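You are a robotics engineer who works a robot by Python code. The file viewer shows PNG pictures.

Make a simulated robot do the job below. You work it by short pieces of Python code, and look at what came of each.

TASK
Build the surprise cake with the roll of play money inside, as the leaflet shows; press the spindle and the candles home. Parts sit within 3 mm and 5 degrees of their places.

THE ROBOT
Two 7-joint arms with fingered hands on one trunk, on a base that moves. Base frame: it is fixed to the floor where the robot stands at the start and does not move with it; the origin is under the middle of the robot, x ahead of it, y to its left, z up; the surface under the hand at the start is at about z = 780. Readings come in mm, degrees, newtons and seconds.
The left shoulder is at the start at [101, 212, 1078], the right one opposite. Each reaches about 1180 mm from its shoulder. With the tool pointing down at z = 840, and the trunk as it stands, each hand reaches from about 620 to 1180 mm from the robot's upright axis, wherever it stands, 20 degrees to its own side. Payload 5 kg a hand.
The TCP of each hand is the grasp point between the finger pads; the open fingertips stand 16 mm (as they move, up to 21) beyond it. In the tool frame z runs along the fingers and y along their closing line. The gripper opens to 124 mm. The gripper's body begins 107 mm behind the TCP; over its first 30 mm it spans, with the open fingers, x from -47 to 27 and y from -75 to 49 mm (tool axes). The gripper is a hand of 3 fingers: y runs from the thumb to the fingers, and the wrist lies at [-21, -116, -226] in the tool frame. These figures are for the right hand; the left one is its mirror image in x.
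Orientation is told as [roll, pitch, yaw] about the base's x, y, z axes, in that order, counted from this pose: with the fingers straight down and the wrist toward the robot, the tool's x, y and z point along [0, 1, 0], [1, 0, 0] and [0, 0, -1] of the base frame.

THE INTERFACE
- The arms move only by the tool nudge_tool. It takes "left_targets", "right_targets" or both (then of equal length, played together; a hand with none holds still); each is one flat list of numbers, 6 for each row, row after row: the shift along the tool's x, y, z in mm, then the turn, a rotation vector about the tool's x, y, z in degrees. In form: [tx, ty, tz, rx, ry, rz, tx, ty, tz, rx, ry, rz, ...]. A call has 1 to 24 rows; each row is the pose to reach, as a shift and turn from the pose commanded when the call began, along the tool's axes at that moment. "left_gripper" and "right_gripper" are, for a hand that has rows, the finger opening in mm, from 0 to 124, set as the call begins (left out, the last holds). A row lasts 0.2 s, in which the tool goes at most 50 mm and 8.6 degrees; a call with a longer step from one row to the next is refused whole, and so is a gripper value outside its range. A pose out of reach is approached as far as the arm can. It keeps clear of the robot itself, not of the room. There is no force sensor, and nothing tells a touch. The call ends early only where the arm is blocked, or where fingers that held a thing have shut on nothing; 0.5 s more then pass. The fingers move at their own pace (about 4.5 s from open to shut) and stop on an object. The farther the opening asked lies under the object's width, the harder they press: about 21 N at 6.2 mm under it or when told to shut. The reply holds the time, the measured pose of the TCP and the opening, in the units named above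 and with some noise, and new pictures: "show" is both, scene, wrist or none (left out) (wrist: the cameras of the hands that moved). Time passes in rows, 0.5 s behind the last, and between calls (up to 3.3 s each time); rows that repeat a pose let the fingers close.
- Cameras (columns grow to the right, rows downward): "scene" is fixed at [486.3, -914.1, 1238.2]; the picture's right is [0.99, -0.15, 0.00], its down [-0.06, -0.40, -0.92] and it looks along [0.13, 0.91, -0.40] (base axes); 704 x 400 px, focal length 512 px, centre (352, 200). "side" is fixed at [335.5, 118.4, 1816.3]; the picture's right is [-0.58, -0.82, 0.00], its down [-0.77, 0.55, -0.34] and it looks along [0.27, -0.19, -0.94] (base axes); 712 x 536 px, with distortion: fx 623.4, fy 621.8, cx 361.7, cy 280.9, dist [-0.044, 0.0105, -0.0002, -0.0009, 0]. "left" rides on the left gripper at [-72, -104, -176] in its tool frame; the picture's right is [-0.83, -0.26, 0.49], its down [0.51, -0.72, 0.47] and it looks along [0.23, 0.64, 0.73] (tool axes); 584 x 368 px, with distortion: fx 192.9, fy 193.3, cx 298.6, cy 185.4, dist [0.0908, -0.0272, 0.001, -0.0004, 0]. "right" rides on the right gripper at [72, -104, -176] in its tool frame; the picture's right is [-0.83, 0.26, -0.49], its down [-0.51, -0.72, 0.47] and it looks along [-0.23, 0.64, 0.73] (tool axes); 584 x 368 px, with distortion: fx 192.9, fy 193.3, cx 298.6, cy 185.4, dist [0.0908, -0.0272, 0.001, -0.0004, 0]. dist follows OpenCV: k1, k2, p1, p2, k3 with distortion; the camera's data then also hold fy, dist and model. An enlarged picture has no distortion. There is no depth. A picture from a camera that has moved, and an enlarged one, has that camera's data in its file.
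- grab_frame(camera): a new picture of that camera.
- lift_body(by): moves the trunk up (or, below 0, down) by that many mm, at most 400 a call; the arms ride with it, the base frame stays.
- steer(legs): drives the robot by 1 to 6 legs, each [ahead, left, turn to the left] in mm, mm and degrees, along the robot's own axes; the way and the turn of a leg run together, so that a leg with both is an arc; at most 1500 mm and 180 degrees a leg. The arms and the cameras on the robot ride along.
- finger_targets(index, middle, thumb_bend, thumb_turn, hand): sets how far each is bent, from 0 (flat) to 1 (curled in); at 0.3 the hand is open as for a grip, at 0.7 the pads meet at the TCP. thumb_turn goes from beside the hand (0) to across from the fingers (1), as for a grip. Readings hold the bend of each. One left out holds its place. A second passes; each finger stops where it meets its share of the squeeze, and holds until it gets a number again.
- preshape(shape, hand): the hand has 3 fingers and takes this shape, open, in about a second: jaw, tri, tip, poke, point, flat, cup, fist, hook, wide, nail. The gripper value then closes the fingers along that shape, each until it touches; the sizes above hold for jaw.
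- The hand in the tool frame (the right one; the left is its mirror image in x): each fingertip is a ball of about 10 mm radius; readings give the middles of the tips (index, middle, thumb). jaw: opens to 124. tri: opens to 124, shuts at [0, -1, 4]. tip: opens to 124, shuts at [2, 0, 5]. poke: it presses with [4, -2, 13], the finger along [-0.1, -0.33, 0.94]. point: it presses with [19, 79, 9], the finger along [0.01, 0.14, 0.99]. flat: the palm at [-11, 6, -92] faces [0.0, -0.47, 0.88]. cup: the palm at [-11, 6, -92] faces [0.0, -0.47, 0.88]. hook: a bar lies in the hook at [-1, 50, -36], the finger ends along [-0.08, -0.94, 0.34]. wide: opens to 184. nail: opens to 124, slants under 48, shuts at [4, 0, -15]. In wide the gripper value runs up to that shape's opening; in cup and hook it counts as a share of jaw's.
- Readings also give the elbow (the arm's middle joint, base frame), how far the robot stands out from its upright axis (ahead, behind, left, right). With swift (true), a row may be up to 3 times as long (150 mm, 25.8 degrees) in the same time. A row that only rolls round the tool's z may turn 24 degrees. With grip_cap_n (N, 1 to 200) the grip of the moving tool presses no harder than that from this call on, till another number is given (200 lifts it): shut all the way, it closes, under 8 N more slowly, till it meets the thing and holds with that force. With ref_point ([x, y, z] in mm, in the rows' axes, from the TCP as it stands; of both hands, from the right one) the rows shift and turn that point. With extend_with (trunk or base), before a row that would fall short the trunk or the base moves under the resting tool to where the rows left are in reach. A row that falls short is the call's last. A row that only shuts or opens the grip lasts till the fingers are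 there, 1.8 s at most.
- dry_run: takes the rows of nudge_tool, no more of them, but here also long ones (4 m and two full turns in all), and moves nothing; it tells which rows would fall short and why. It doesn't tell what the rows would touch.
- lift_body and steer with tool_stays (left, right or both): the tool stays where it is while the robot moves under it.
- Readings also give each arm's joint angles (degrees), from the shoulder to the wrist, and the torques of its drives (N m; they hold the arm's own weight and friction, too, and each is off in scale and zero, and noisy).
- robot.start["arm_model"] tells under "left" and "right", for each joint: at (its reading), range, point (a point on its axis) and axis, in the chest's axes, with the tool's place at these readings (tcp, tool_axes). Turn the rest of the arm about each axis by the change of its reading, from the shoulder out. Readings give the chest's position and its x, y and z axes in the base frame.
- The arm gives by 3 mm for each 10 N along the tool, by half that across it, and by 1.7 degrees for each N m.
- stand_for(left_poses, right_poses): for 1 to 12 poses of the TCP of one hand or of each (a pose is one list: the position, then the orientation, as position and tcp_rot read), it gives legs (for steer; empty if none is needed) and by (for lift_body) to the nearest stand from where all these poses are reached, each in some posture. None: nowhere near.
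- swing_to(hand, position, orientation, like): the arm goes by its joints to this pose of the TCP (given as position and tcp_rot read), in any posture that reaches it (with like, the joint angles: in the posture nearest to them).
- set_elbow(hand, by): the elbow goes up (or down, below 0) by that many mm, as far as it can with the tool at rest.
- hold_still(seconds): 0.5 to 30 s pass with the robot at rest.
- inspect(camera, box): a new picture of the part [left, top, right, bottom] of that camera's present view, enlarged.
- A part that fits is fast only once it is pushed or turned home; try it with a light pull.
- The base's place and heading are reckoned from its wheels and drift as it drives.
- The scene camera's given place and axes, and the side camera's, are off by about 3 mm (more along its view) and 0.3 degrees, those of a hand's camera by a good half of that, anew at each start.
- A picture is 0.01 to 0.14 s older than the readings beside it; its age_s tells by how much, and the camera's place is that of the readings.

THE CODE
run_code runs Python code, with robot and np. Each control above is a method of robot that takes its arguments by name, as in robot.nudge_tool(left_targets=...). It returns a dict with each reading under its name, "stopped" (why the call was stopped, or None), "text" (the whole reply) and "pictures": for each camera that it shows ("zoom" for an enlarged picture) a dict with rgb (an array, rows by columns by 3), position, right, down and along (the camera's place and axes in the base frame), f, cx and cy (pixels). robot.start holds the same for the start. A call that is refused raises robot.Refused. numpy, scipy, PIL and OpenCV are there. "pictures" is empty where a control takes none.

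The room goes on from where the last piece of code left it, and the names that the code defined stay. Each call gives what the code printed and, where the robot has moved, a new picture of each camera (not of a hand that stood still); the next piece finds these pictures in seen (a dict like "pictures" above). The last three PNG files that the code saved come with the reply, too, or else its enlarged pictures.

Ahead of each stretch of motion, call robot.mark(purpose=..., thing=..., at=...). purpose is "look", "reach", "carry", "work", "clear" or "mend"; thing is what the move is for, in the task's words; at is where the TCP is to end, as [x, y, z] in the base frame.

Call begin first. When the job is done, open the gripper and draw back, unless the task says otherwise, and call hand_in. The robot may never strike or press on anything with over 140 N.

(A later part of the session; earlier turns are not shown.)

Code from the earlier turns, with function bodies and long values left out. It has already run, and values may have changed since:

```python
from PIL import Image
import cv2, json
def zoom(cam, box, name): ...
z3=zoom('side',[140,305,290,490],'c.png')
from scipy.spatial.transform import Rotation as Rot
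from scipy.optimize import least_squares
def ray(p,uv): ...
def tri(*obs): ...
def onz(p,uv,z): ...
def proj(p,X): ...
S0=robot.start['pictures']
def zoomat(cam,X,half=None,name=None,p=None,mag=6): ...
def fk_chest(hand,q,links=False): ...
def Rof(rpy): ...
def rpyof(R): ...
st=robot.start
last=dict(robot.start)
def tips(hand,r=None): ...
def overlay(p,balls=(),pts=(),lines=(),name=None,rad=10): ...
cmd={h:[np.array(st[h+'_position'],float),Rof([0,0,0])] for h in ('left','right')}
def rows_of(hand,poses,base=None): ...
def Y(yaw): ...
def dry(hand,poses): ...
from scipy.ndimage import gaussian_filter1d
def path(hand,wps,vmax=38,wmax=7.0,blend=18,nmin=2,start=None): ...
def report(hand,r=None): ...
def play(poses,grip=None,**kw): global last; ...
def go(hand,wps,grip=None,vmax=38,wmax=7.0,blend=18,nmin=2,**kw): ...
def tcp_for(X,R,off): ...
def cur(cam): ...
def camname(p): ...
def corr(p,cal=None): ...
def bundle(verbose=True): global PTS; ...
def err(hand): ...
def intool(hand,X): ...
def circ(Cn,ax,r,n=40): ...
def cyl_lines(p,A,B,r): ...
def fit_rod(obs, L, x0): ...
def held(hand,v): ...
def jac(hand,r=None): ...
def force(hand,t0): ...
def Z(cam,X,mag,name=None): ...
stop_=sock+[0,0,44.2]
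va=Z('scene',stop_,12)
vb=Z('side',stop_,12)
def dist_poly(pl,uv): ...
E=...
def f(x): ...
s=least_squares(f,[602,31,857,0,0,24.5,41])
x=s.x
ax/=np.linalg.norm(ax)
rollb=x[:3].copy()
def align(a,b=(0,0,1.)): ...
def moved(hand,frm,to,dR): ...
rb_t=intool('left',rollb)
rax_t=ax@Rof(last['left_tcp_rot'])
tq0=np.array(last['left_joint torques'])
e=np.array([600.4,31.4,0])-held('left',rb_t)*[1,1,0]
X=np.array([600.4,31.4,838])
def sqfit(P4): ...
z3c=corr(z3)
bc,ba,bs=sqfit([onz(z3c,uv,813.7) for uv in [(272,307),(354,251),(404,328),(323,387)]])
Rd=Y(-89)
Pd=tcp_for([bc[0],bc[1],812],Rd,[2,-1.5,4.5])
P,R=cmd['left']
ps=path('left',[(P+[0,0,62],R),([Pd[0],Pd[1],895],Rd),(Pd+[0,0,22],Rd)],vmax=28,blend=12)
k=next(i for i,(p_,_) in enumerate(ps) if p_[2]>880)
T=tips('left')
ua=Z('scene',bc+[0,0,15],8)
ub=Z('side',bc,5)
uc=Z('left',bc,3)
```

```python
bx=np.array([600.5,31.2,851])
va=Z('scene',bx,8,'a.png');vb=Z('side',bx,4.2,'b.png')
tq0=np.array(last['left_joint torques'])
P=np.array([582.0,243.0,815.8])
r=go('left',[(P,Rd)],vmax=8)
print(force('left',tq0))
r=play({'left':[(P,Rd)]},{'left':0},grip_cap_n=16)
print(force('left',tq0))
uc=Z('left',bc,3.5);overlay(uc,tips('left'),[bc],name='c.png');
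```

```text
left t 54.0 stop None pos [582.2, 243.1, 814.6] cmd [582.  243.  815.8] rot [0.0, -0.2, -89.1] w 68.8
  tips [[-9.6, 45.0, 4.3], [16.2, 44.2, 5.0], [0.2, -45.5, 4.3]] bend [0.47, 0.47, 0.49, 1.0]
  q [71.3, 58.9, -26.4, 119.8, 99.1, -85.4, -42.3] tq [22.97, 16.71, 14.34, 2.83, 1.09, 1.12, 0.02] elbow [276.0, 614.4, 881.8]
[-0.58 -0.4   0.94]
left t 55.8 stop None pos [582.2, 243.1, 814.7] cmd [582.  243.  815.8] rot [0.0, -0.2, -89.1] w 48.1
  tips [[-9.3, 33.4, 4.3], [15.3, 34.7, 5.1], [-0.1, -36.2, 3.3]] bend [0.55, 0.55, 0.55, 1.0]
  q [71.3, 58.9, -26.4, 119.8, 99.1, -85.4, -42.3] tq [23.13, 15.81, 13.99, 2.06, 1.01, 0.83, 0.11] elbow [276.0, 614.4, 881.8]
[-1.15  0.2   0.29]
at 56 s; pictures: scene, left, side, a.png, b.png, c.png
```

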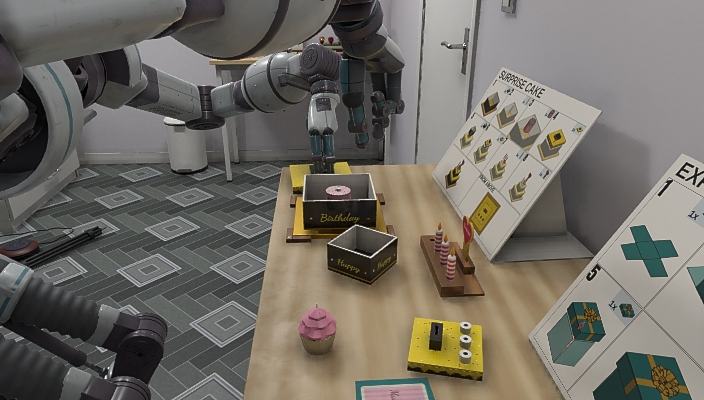

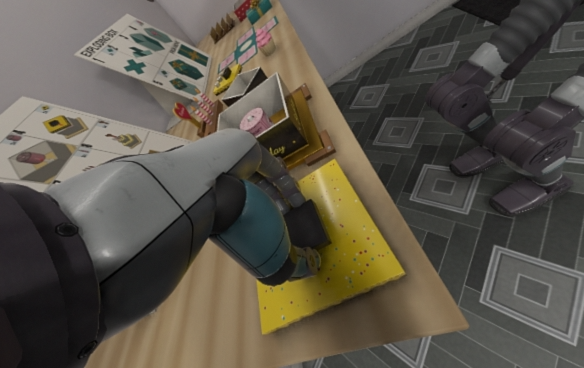

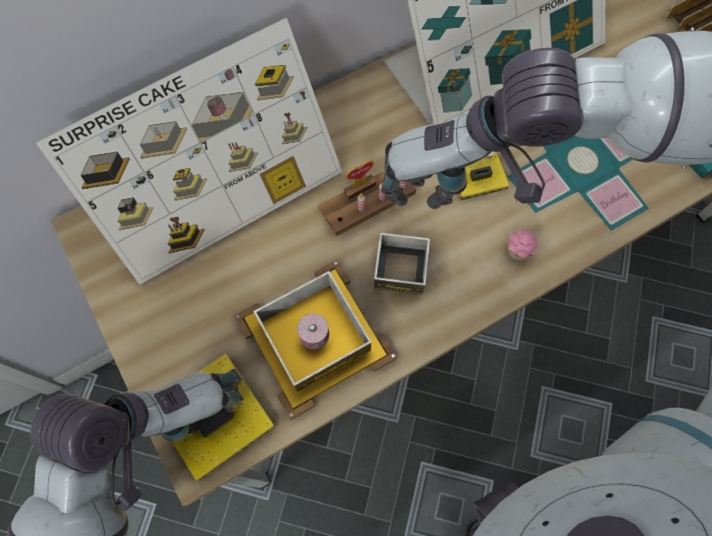

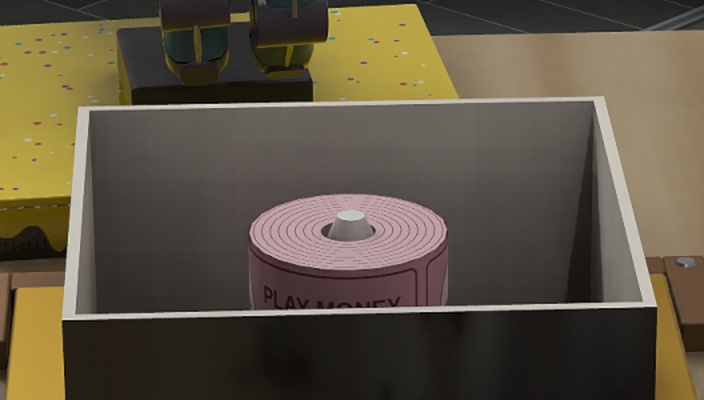

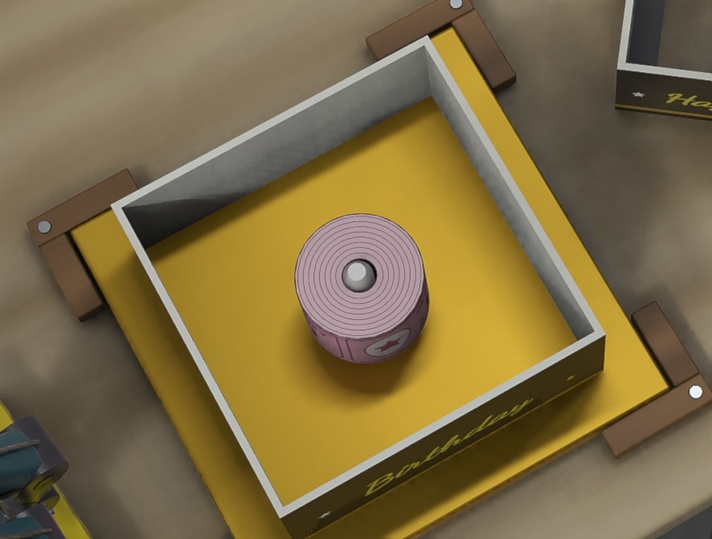

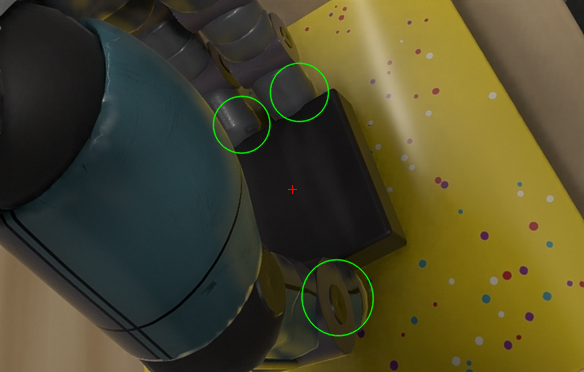

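```python
B4=[tri((va,a_),(vb,b_)) for a_,b_ in [((604,96),(111,205)),((657,306),(428,36)),((62,320),(606,334)),((78,107),(281,518))]]
print(B4);boxc,boxa,boxs=sqfit([b_[0] for b_ in B4]);print(boxc,boxa,boxs)
Re=Y(-90+boxa);Pe=tcp_for([boxc[0],boxc[1],863],Re,[2.4,-1,4.5])
robot.mark(purpose='carry',thing='big lid',at=[float(x) for x in Pe])
P=cmd['left'][0]
up=[(P+[0,0,d],Rd) for d in (3,10,22)]
ps=up+path('left',[(P+[0,0,102],Rd),([Pe[0],Pe[1],916],Re),([Pe[0],Pe[1],900],Re)],vmax=25,blend=10,start=up[-1])
r=play({'left':ps})
X=boxc+[0,0,20]
ua=Z('scene',X,7,'a.png');ub=Z('side',X+[0,0,10],3.8,'b.png');uc=Z('left',X,2.2,'c.png')
```

```text
[(array([676.17,  94.19, 850.93]), [0.06, 0.06]), (array([663.21, -44.72, 850.9 ]), [0.11, 0.11]), (array([524.48, -31.84, 850.86]), [0.1, 0.1]), (array([537.15, 106.92, 850.9 ]), [0.14, 0.14])]
[600.25  31.14 850.9 ] -5.271774213176167 139.4398342750309
left t 59.8 stop None pos [599.6, 30.1, 900.0] cmd [597.77  30.36 900.  ] rot [-0.2, -0.1, -95.2] w 47.9
  tips [[-9.3, 33.4, 4.3], [15.3, 34.7, 5.1], [-0.1, -36.2, 3.3]] bend [0.55, 0.54, 0.55, 1.0]
  q [93.0, 34.6, -41.2, 117.9, 92.1, -92.0, -22.7] tq [32.98, 2.62, 13.61, 2.02, 0.83, 1.32, 0.1] elbow [458.1, 464.1, 874.1]
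at 60 s; pictures: scene, left, side, a.png, b.png, c.png
```

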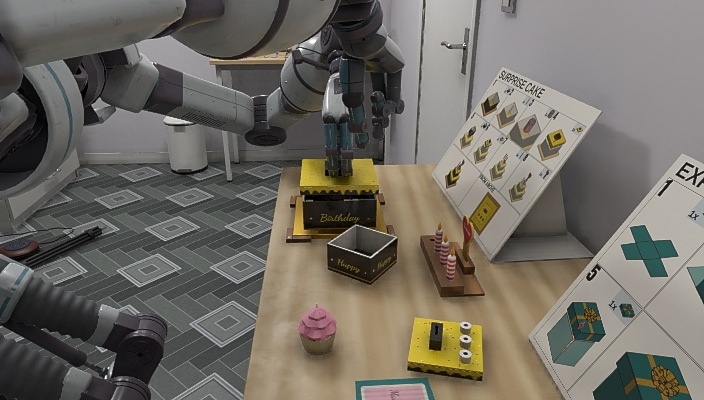

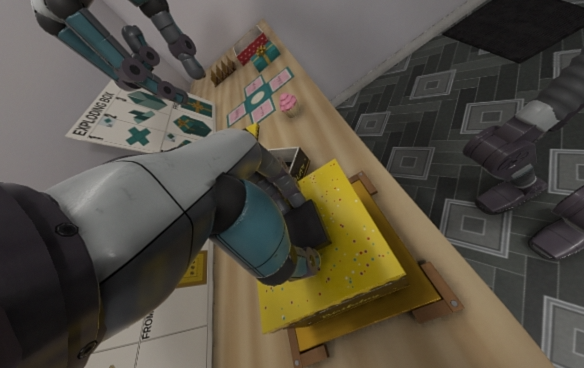

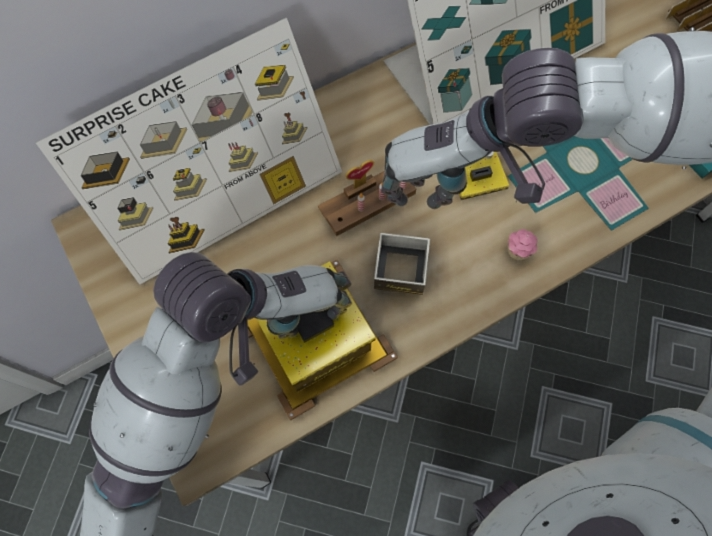

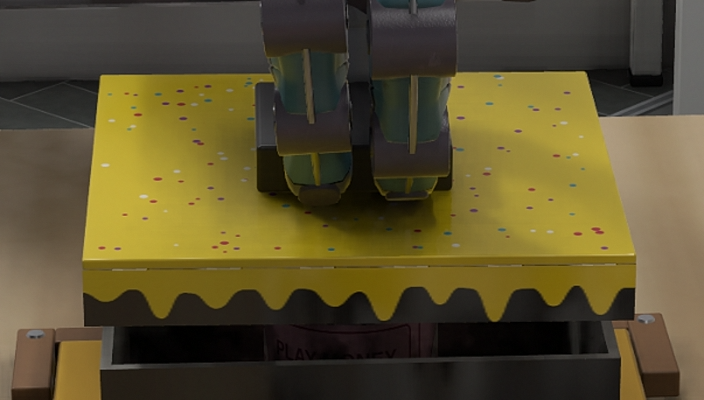

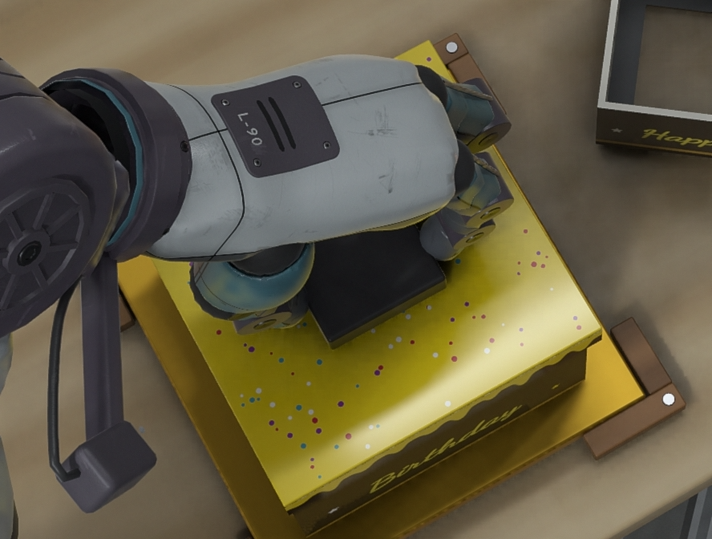

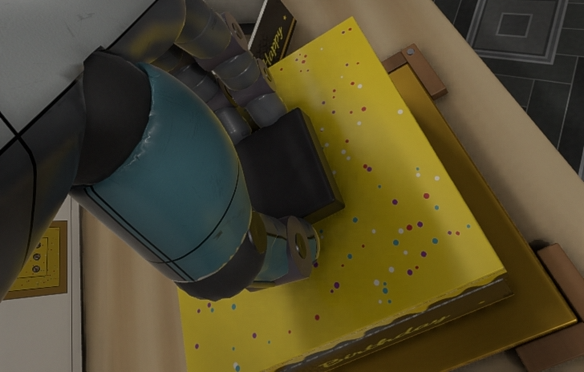

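```python
def fit_box(obs,x0,free_size=True,verbose=True):
    """x: centre of top(3), rx, ry, yaw (deg), size, height; obs: (pic, uv, (sx,sy,k)) k=0 top, 1 bottom"""
    x0=np.array(x0,float)
    def pt(x,s_): return x[:3]+Rot.from_euler('zyx',[x[5],x[4],x[3]],degrees=True).as_matrix()@np.array([s_[0]*x[6]/2,s_[1]*x[6]/2,-s_[2]*x[7]])
    def f(x): return np.concatenate([proj(p,pt(x,s_))[0]-uv for p,uv,s_ in obs]+[(x[6:]-x0[6:])*(0.3 if free_size else 30)])
    s=least_squares(f,x0)
    if verbose: print(s.x,'res',np.round(s.fun,1))
    return s.x
def boxlines(x):
    R=Rot.from_euler('zyx',[x[5],x[4],x[3]],degrees=True).as_matrix()
    return [np.array([x[:3]+R@np.array([a*x[6]/2,b*x[6]/2,-k*x[7]]) for a,b in((1,1),(1,-1),(-1,-1),(-1,1),(1,1))]) for k in (0,1)]
xl=fit_box([(ua,(101,75),(-1,1,0)),(ua,(585,71),(1,1,0)),(ua,(635,255),(1,-1,0)),(ua,(83,260),(-1,-1,0)),(ua,(84,326),(-1,-1,1)),(ua,(635,319),(1,-1,1)),
 (ub,(430,40),(1,-1,0)),(ub,(602,328),(-1,-1,0)),(ub,(286,509),(-1,1,0))],[600,31,885,0,0,-5,145.1,20])
L=boxlines(xl)
ims=[]
for X in L[0][1:4]:
    p=Z('side',X,20);ims.append(overlay(p,[],[X])[170:370,256:456])
im2=[]
for X in (L[0][1],L[0][2],L[0][3]):
    p=Z('scene',X,20);im2.append(overlay(p,[],[X])[100:300,252:452])
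Image.fromarray(np.vstack([np.hstack(ims),np.hstack(im2)])).save('a.png')
```

```text
[600.03  29.57 883.78   0.3    0.62  -5.29 145.58  18.6 ] res [-1.1  0.2  0.4  0.3  1.  -0.5 -0.7  0.5  0.4 -0.2 -1.3  0.2 -1.2  0.1  0.8  0.2 -0.9 -1.9  0.1 -0.4]
at 60 s; pictures: a.png
```

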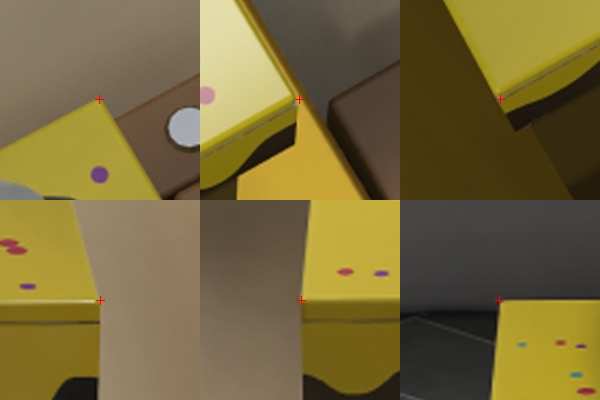

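```python
def Rx_(x): return Rot.from_euler('zyx',[x[5],x[4],x[3]],degrees=True).as_matrix()
class Held:
    def __init__(s,hand,X,R):
        s.h=hand;s.p=intool(hand,X);s.R=Rof(last[hand+'_tcp_rot']).T@R
    def pose(s):
        return held(s.h,s.p),Rof(last[s.h+'_tcp_rot'])@s.R
    def show(s):
        X,R=s.pose();print('  held',X,'yaw,ry,rx',Rot.from_matrix(R).as_euler('zyx',degrees=True))
    def target(s,X,R=None,g=1.0,gr=1.0):
        X0,Ra=s.pose();X=np.array(X,float);X[:2]=X0[:2]+g*(X[:2]-X0[:2])
        dR=np.eye(3) if R is None else Rot.from_rotvec(gr*Rot.from_matrix(R@Ra.T).as_rotvec()).as_matrix()
        return moved(s.h,X0,X,dR)
def Rz(a): return Rot.from_euler('z',a,degrees=True).as_matrix()
H=Held('left',xl[:3]+Rx_(xl)@[0,0,-xl[7]],Rx_(xl));H.show()
r=go('left',[H.target([boxc[0],boxc[1],857],Rz(boxa))],vmax=4);H.show()
r=go('left',[H.target([boxc[0],boxc[1],853],Rz(boxa),gr=0.7)],vmax=3);H.show()
ua=Z('scene',boxc+[0,-70,5],7.5,'a.png')
```

```text
held [599.83  29.67 865.17] yaw,ry,rx [-5.29  0.62  0.3 ]
left t 61.0 stop None pos [599.0, 31.6, 890.2] cmd [597.81  32.01 891.8 ] rot [0.4, -0.1, -95.2] w 47.9
  tips [[-9.3, 33.4, 4.3], [15.3, 34.7, 5.1], [-0.1, -36.2, 3.3]] bend [0.55, 0.54, 0.55, 1.0]
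  q [92.0, 35.2, -41.2, 118.4, 91.4, -91.4, -23.5] tq [33.52, 2.5, 13.71, 2.69, 0.74, 1.48, -0.21] elbow [446.8, 467.2, 869.2]
  held [599.6   31.14 855.38] yaw,ry,rx [-5.28  0.03  0.24]
left t 61.7 stop None pos [600.7, 33.4, 887.8] cmd [598.46  32.13 889.42] rot [0.8, -0.2, -95.0] w 47.9
  tips [[-9.3, 33.4, 4.3], [15.3, 34.7, 5.1], [-0.1, -36.2, 3.3]] bend [0.55, 0.54, 0.55, 1.0]
  q [91.7, 35.2, -41.3, 118.6, 90.9, -91.1, -23.9] tq [34.63, 3.09, 13.62, 1.55, 0.75, 1.49, 0.1] elbow [446.7, 470.1, 868.9]
  held [601.53  32.86 852.98] yaw,ry,rx [-5.08 -0.36  0.11]
at 62 s; pictures: scene, left, side, a.png
```

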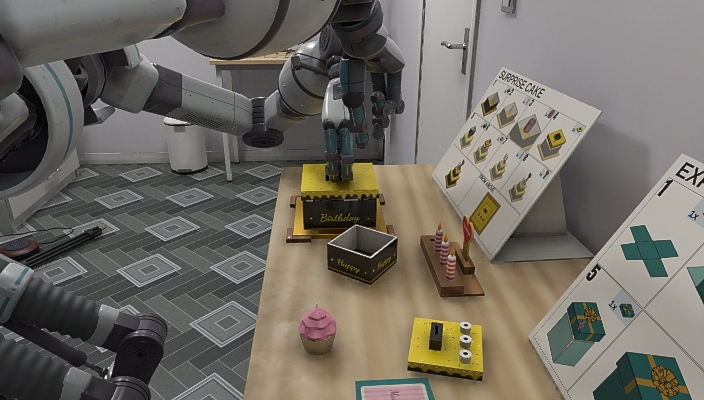

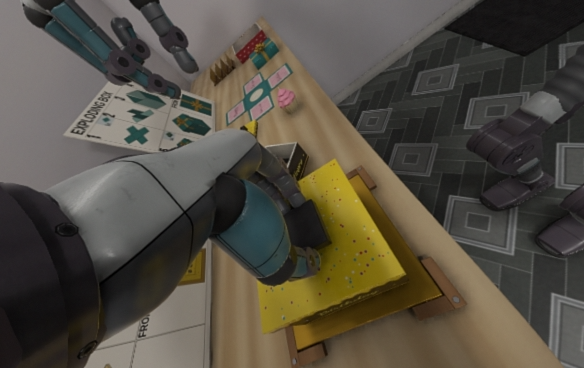

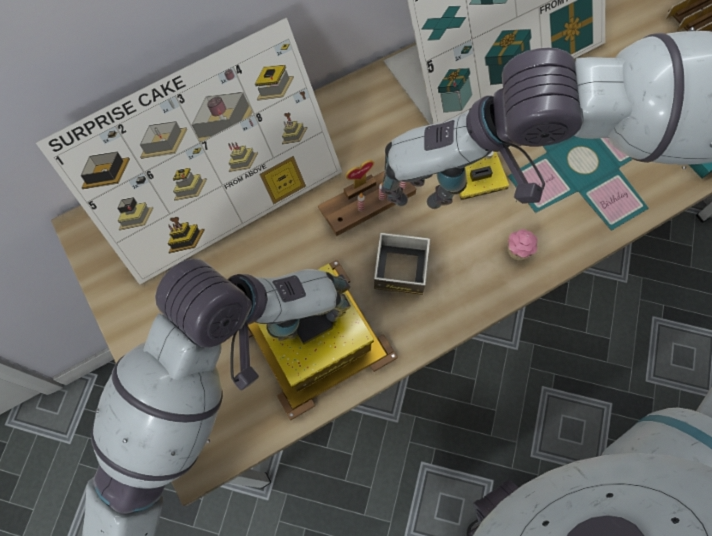

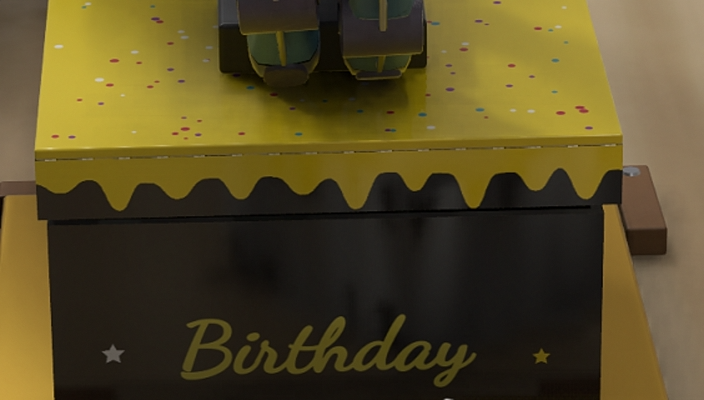

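```python
r=robot.grab_frame(camera='left');print(r['text'])
def campose_tcp(hand,n=6):
    off=np.array([-72 if hand=='left' else 72,-104,-176.]);out=[]
    for i in range(n): out.append(cur(hand)['position'])
    return np.mean(out,0)-Rof(last[hand+'_tcp_rot'])@off,np.std(out,0)
print(campose_tcp('left'))
def corners_check(H,size,hgt,name='a.png',side=(1,2,3),scene=(1,2,3),mag=20):
    X,R=H.pose();Cs=[X+R@np.array([a*size/2,b*size/2,hgt]) for a,b in((1,1),(1,-1),(-1,-1),(-1,1))]
    ims=[overlay(Z('side',Cs[i],mag),[],[Cs[i]])[170:370,256:456] for i in side]
    im2=[overlay(Z('scene',Cs[i],mag),[],[Cs[i]])[100:300,252:452] for i in scene]
    Image.fromarray(np.vstack([np.hstack(ims),np.hstack(im2)])).save(name)
corners_check(H,xl[6],xl[7])
```

```text
taken
(array([599.35,  32.7 , 889.99]), array([0., 0., 0.]))
at 62 s; pictures: a.png
```

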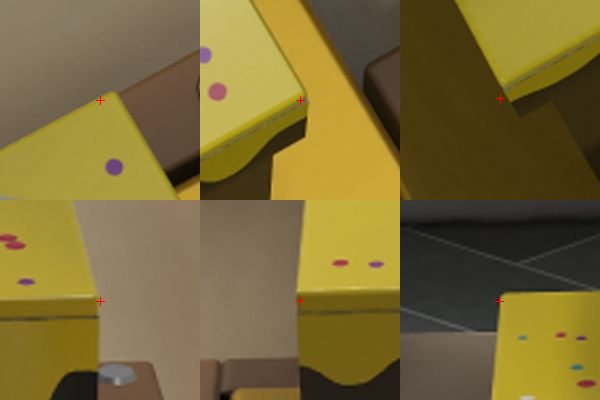

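```python
def camR(p):
    A=np.stack([p['right'],p['down'],p['along']],1);U,_,Vt=np.linalg.svd(A);return U@Vt
MOUNT={}
for h in('left','right'):
    p=S0[h];Rt=Rof(st[h+'_tcp_rot']);MOUNT[h]=(Rt.T@(p['position']-np.array(st[h+'_position'])),Rt.T@camR(p));print(MOUNT[h])
def settle(hand,verbose=True):
    p=cur(hand);Rt=camR(p)@MOUNT[hand][1].T;P=p['position']-Rt@MOUNT[hand][0]
    if verbose: print('  settled',P,rpyof(Rt),'read',last[hand+'_position'],last[hand+'_tcp_rot'])
    last[hand+'_position']=list(P);last[hand+'_tcp_rot']=list(rpyof(Rt))
def tcp_of(praw,hand):
    Rt=camR(praw)@MOUNT[hand][1].T;return praw['position']-Rt@MOUNT[hand][0],Rt
settle('left');settle('right')
Pm,Rm=tcp_of(uc['raw'],'left');print(Pm,rpyof(Rm))
H.p=Rm.T@(xl[:3]+Rx_(xl)@[0,0,-xl[7]]-Pm);H.R=Rm.T@Rx_(xl);H.show()
corners_check(H,xl[6],xl[7])
```

```text
(array([ -73.4 , -104.61, -175.22]), array([[-0.83,  0.51,  0.23],
       [-0.26, -0.72,  0.64],
       [ 0.49,  0.47,  0.73]]))
(array([  72.5, -102.4, -176.4]), array([[-0.83, -0.51, -0.23],
       [ 0.26, -0.72,  0.64],
       [-0.49,  0.47,  0.73]]))
  settled [600.6   32.28 890.57] [  0.83  -0.05 -95.11] read [600.7, 33.4, 887.8] [0.8, -0.2, -95.0]
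  settled [ 624.57 -181.09 1019.66] [-0.01  0.2  47.67] read [624.9, -180.5, 1019.5] [0.0, 0.2, 47.6]
[599.38  29.35 900.78] [ -0.14  -0.04 -95.05]
  held [601.65  32.54 854.97] yaw,ry,rx [-5.35 -0.34  0.2 ]
at 62 s; pictures: a.png
```

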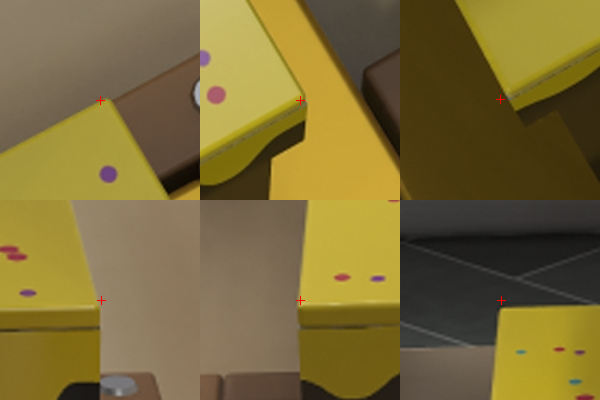

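```python
from scipy.ndimage import map_coordinates, gaussian_filter
def edge_pts(p,A,B,n=24,w=7,t0=0.04,t1=0.96):
    im=gaussian_filter(p['rgb'].astype(float),(0.8,0.8,0));a,b=proj(p,[A,B]);d=(b-a)/np.linalg.norm(b-a);nn=np.array([-d[1],d[0]]);out=[]
    Hh,Ww=im.shape[:2]
    for t in np.linspace(t0,t1,n):
        c=proj(p,A+(B-A)*t)[0]
        if not(w+3<c[0]<Ww-w-3 and w+3<c[1]<Hh-w-3): continue
        s=np.arange(-w,w+.01,.25);prof=0
        for k in(-2,-1,0,1,2):
            q=c+k*d+s[:,None]*nn-0.5
            prof=prof+np.stack([map_coordinates(im[...,ch],[q[:,1],q[:,0]],order=1) for ch in range(3)],1)/5
        g=np.linalg.norm(gaussian_filter1d(prof,2,axis=0,order=1),axis=1);i=g.argmax()
        if 2<i<len(s)-3 and g[i]>1.0: out.append(c+s[i]*nn)
    return out
def fit_edges(edges,x0,w=(7,3),fix=(6,7),name=None):
    """edges: (pic, cornerA, cornerB[, t0,t1]) with corners (sx,sy,k)"""
    x=np.array(x0,float);x0=x.copy()
    def pt(x,s_): return x[:3]+Rx_(x)@np.array([s_[0]*x[6]/2,s_[1]*x[6]/2,-s_[2]*x[7]])
    for w_ in w:
        M=[(e[0],e[1],e[2],np.array(edge_pts(e[0],pt(x,e[1]),pt(x,e[2]),w=w_,**(dict(t0=e[3],t1=e[4]) if len(e)>3 else {})))) for e in edges]
        def f(x):
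            out=[]
            for p,A,B,uv in M:
                if len(uv)==0: continue
                a,b=proj(p,[pt(x,A),pt(x,B)]);d=(b-a)/np.linalg.norm(b-a);out+=list((uv-a)@np.array([-d[1],d[0]]))
            out+=[(x[i]-x0[i])*(100 if i in fix else 0.05) for i in range(8)]
            return np.array(out)
        s=least_squares(f,x,loss='cauchy',f_scale=0.7);x=s.x
    print('  fit',x,'n',len(s.fun),'med',np.median(np.abs(s.fun)).round(2))
    if name:
        pics={id(e[0]):e[0] for e in edges}
        for p,nm in zip(pics.values(),name):
            im=overlay(p,[],[],boxlines(x))
            for q,A,B,uv in M:
                if q is p:
                    for u in uv: cv2.circle(im,(int(u[0]),int(u[1])),1,(255,0,0),-1)
            Image.fromarray(im).save(nm)
    return x
def lid_edges(a,b): return [(a,(-1,1,0),(-1,-1,0)),(a,(1,1,0),(1,-1,0)),(a,(-1,1,0),(1,1,0),.02,.28),(a,(-1,1,0),(1,1,0),.78,.98),(a,(-1,-1,0),(-1,-1,1)),(a,(1,-1,0),(1,-1,1)),
   (b,(1,-1,0),(-1,-1,0),.55,.97),(b,(-1,1,0),(1,1,0),.03,.8),(b,(1,-1,0),(1,1,0),.01,.09),(b,(1,-1,0),(-1,-1,0),.01,.09)]
def meas_lid(x0):
    X=x0[:3];a=Z('scene',X-[0,0,10],7);b=Z('side',X,3.8)
    return fit_edges(lid_edges(a,b),x0,name=('a.png','b.png'))
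rim=[(p,A,B) for p in (vb,) for A,B in(((1,1,0),(1,-1,0)),((1,-1,0),(-1,-1,0)),((-1,-1,0),(-1,1,0)),((-1,1,0),(1,1,0)))]+[(va,A,B) for A,B in(((1,1,0),(1,-1,0)),((1,-1,0),(-1,-1,0)),((-1,-1,0),(-1,1,0)),((-1,1,0),(1,1,0)))]
xb=fit_edges(rim,[*boxc,0,0,boxa,139.4,60],w=(3,2),fix=(7,))
x_=fit_edges(lid_edges(ua:=Z('scene',boxc+[0,0,12],7),ub:=Z('side',boxc+[0,0,22],3.8)),[601.3,32,873.1,.2,-.3,-5.3,145.6,18.6],fix=(7,))
tq0=np.array(last['left_joint torques'])
P,R=cmd['left'];d=np.array([xb[0]-x_[0],xb[1]-x_[1],0]);print(d)
r=go('left',[(P+0.85*d+[0,0,-2.2],R)],vmax=1.5)
x_=meas_lid(x_+np.array([*d[:2],-2.2,0,0,0,0,0]))
```

```text
fit [600.3   31.31 850.76   0.03   0.07  -5.28 139.76  60.  ] n 200 med 0.24
  fit [601.33  31.7  872.73   0.2   -0.37  -5.4  145.76  18.6 ] n 248 med 0.24
[-1.03 -0.39  0.  ]
left t 62.7 stop None pos [598.1, 32.1, 888.9] cmd [597.58  31.8  887.22] rot [0.9, -0.2, -95.0] w 47.7
  tips [[-9.3, 33.4, 4.3], [15.4, 33.0, 5.9], [-0.4, -36.2, 3.7]] bend [0.55, 0.55, 0.56, 1.0]
  q [91.6, 35.3, -41.3, 118.7, 90.8, -91.0, -23.9] tq [32.48, 3.44, 12.83, 1.62, 0.72, 1.4, 0.02] elbow [445.6, 471.1, 867.3]
  fit [600.73  32.09 871.63  -0.06  -0.87  -4.96 145.76  18.6 ] n 248 med 0.25
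at 63 s; pictures: scene, side, a.png, b.png
```

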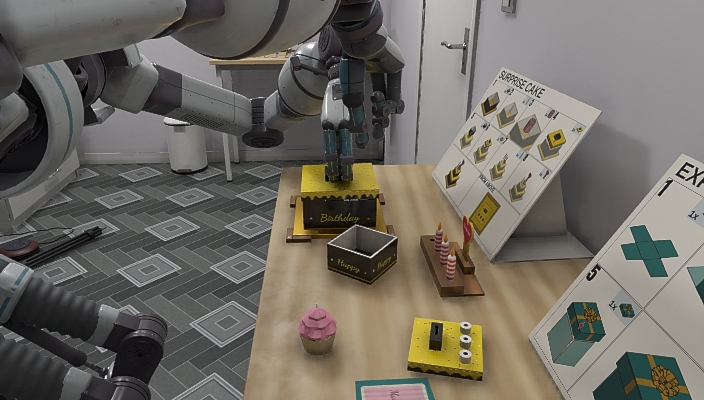

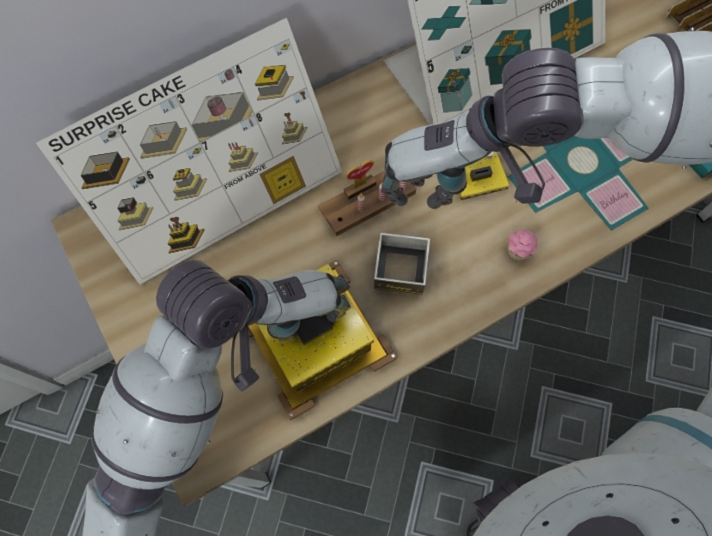

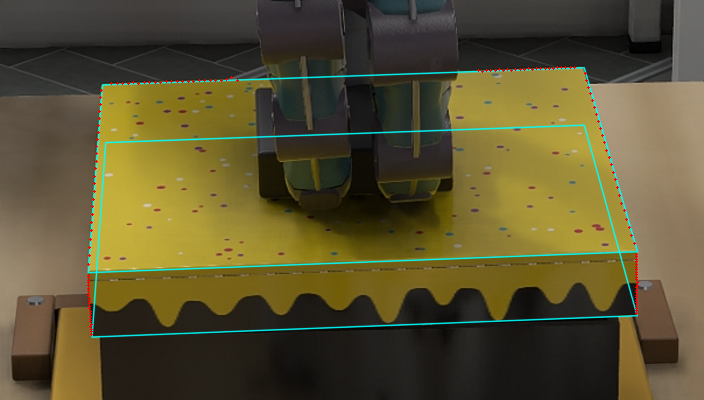

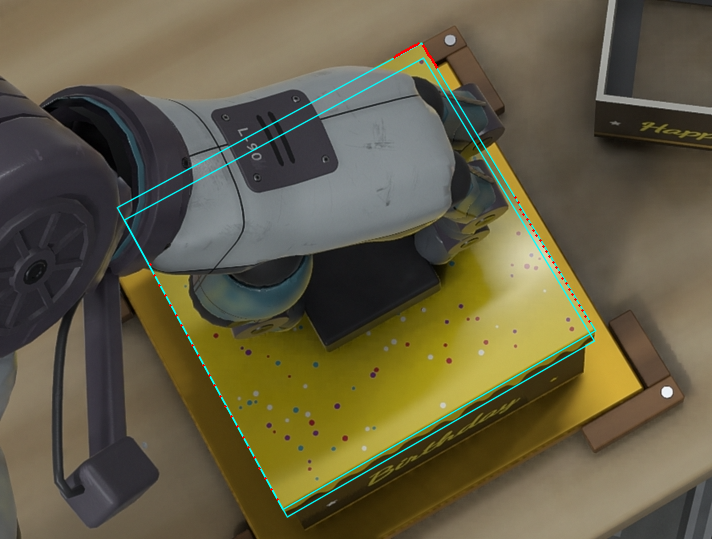

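```python
def bottom(x): return x[:3]+Rx_(x)@[0,0,-x[7]]
b0=bottom(x_);dR=Rot.from_rotvec(0.75*Rot.from_matrix(Rz(xb[5])@Rx_(x_).T).as_rotvec()).as_matrix()
P,R=moved('left',b0,[xb[0],xb[1],b0[2]],dR)
r=play({'left':[(P-[0,0,d],R) for d in (0,0.3,1.0,2.2,3.6,5,6)]})
print(force('left',tq0))
x_=fit_edges(lid_edges(Z('scene',boxc+[0,0,5],7),Z('side',boxc+[0,0,15],3.8)),[xb[0],xb[1],last['left_position'][2]-16.6,0,0,xb[5],145.76,18.6],w=(10,6,3),name=('a.png','b.png'))
```

```text
left t 64.5 stop None pos [598.3, 31.4, 881.8] cmd [597.26  31.02 881.25] rot [0.1, -0.2, -95.4] w 47.6
  tips [[-9.3, 33.4, 4.3], [15.4, 33.0, 5.9], [-0.4, -36.2, 3.7]] bend [0.55, 0.55, 0.55, 1.0]
  q [91.2, 35.2, -41.6, 118.3, 90.9, -91.0, -24.2] tq [32.18, 3.86, 13.32, 2.75, 0.73, 1.56, -0.05] elbow [446.5, 468.0, 863.9]
[-0.06 -1.05 -2.14]
  fit [600.4   30.83 866.31   1.14  -0.32  -5.45 145.76  18.6 ] n 247 med 0.25
at 64 s; pictures: scene, left, side, a.png, b.png
```

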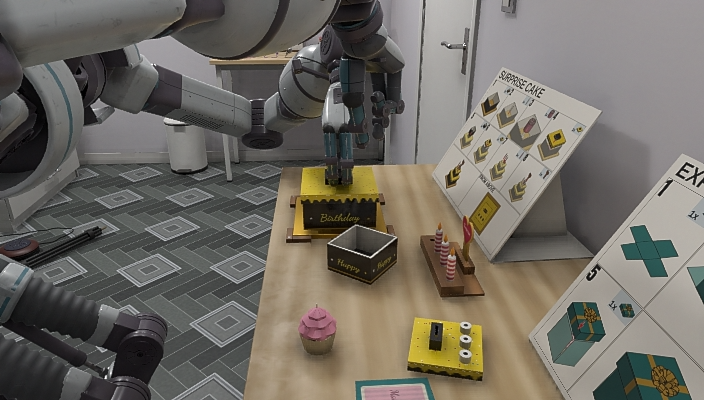

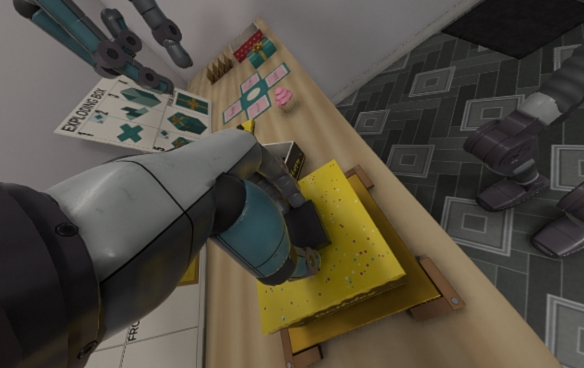

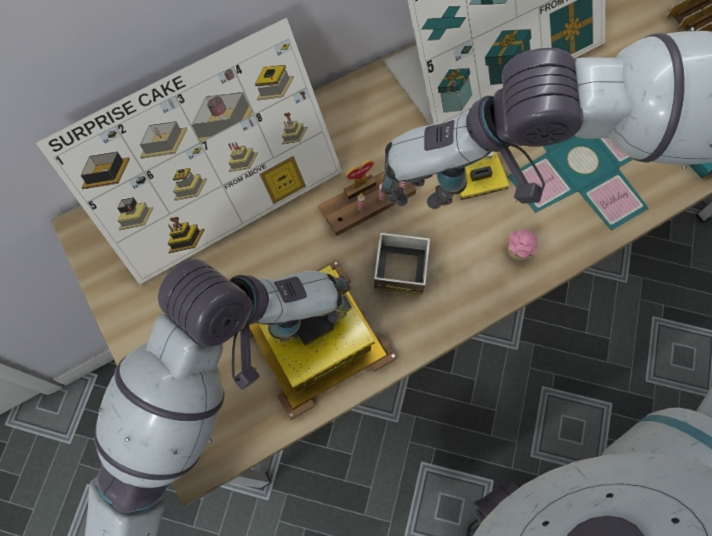

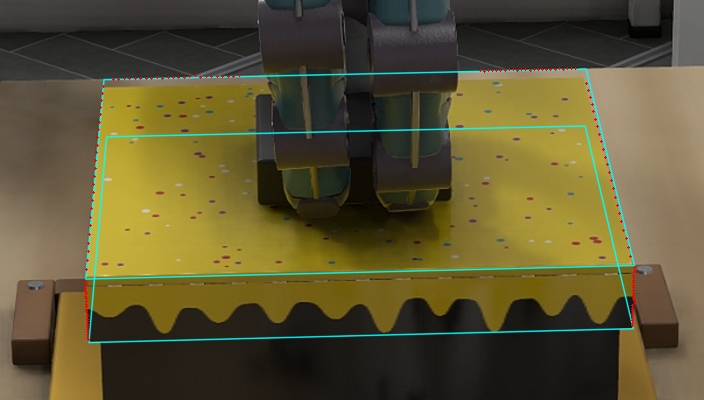

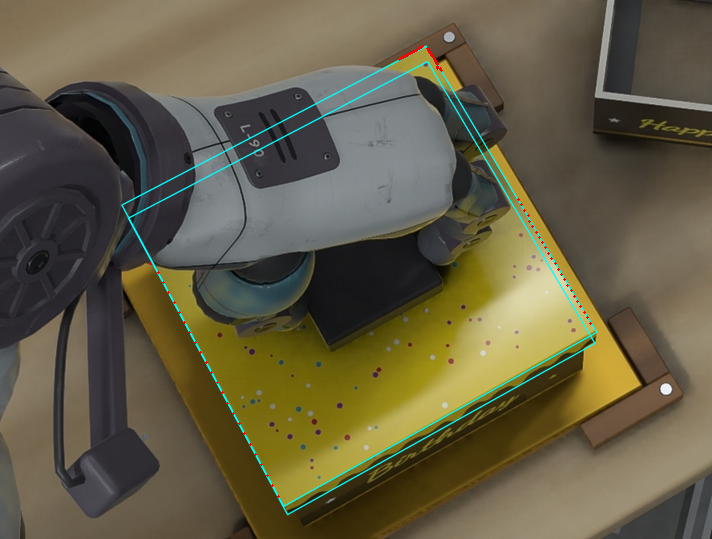

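```python
P,R=cmd['left']
r=go('left',[(P-[0,0,13.5],R)],vmax=3.5)
print(force('left',tq0))
x_=fit_edges(lid_edges(Z('scene',boxc+[0,0,0],7),Z('side',boxc+[0,0,5],3.8)),[xb[0],xb[1],last['left_position'][2]-16.6,0,0,xb[5],145.76,18.6],w=(6,3),name=('a.png','b.png'))
```

```text
left t 65.7 stop None pos [598.9, 31.5, 869.7] cmd [597.26  31.02 867.75] rot [0.1, -0.1, -95.4] w 47.3
  tips [[-9.3, 33.4, 4.3], [15.4, 33.0, 5.9], [-0.4, -36.2, 3.7]] bend [0.55, 0.55, 0.55, 1.0]
  q [90.1, 35.4, -42.0, 118.3, 90.1, -90.4, -24.9] tq [30.56, 3.42, 10.5, 2.59, 0.48, 1.04, -0.21] elbow [440.4, 470.6, 860.5]
[-0.33 -1.37 -7.44]
  fit [600.53  31.16 853.43   0.02   0.08  -5.53 145.76  18.6 ] n 248 med 0.23
at 66 s; pictures: scene, left, side, a.png, b.png
```

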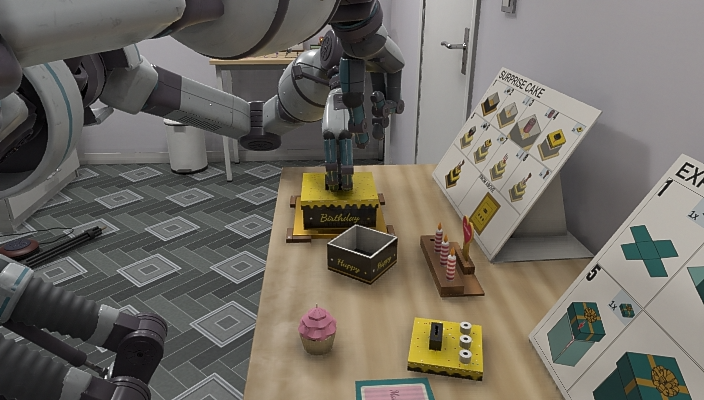

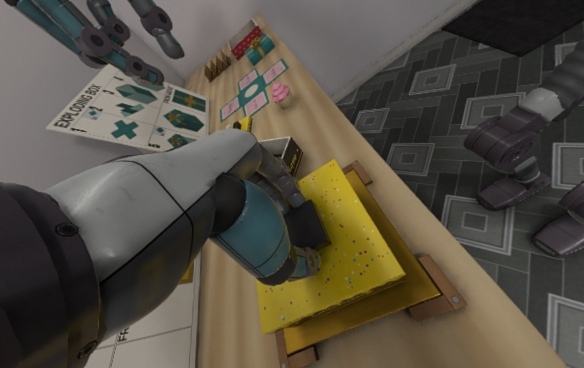

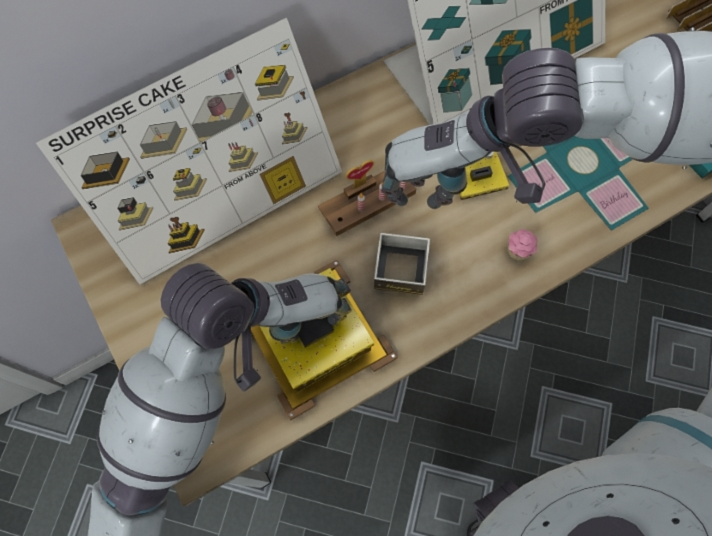

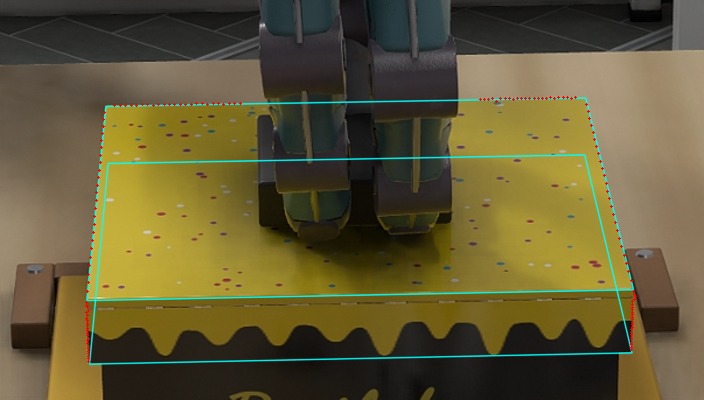

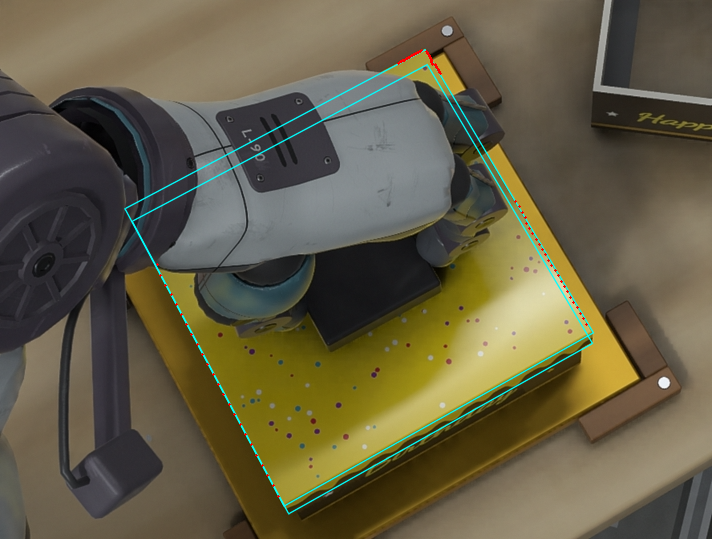

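```python
xlid=x_.copy()
wc,wa,ws=sqfit([PTS[k] for k in('w1','w2','w3','w4')]);print(wc,wa,ws)
wa=wa%90;Rw=Y(wa);Pw=tcp_for([wc[0],wc[1],816],Rw,[-2.5,-1.2,4.5])
Plw=np.array([715,240,1000.]);Rlw=Y(-68)
P,R=cmd['left']
robot.mark(purpose='clear',thing='big lid',at=[float(x) for x in Plw])
r=play({'left':[(P+[0,0,2],R)]*3},{'left':68})
robot.mark(purpose='reach',thing='upper tier wall',at=[float(x) for x in Pw])
r=robot.preshape(shape='jaw',hand='right');last.update(r)
pl_=path('left',[(P+[0,0,50],R),(Plw,Rlw)],vmax=30,blend=12)
pr_=path('right',[(Pw+[0,0,70],Rw),(Pw,Rw)],vmax=20,blend=12)
r=play({'left':pl_,'right':pr_},{'right':108},grip_cap_n=10)
T=tips('right');print(T)
ua=Z('scene',wc,4);ub=Z('side',wc,4.5)
for p,n in((ua,'a.png'),(ub,'b.png')): overlay(p,T,[wc],[],name=n)
```

```text
[ 616.99 -162.75  830.79] -42.766856273492074 85.66888275589307
left t 66.8 stop None pos [598.9, 31.5, 869.7] cmd [597.26  31.02 869.75] rot [0.1, -0.2, -95.5] w 62.7
  tips [[-8.1, 41.3, 4.9], [15.7, 42.7, 5.7], [0.8, -43.8, 3.9]] bend [0.5, 0.49, 0.49, 1.0]
  q [90.1, 35.4, -41.9, 118.3, 90.2, -90.4, -25.0] tq [32.52, 4.16, 12.64, 2.98, 0.77, 1.28, -0.01] elbow [440.4, 470.6, 860.5]
left t 71.0 stop None pos [716.8, 241.3, 1000.6] cmd [ 715.  240. 1000.] rot [-0.1, -0.3, -67.9] w 68.3
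  tips [[-9.3, 42.9, 5.5], [15.7, 43.9, 5.0], [-0.6, -45.8, 3.7]] bend [0.48, 0.48, 0.48, 1.0]
  q [98.5, 48.0, -30.3, 103.5, 93.3, -95.6, -20.6] tq [34.7, 7.55, 13.37, 1.95, 0.62, 1.39, 0.0] elbow [408.3, 557.5, 947.5]
right t 71.0 stop None pos [616.6, -161.3, 820.8] cmd [ 615.97 -160.17  820.5 ] rot [0.2, 0.2, 47.1] w 109.8
  tips [[9.3, 64.0, 4.8], [-15.1, 63.9, 5.0], [-0.2, -63.8, 4.4]] bend [0.35, 0.35, 0.34, 0.98]
  q [-26.7, 117.6, 54.6, 129.8, 76.9, -39.0, 25.2] tq [33.33, 9.19, 17.15, -0.59, -0.11, 1.02, 0.19] elbow [331.1, -620.6, 1172.1]
[[ 653.33 -108.09  815.81]
 [ 671.13 -124.77  815.52]
 [ 573.3  -208.17  816.62]]
at 71 s; pictures: scene, right, left, side, a.png, b.png
```

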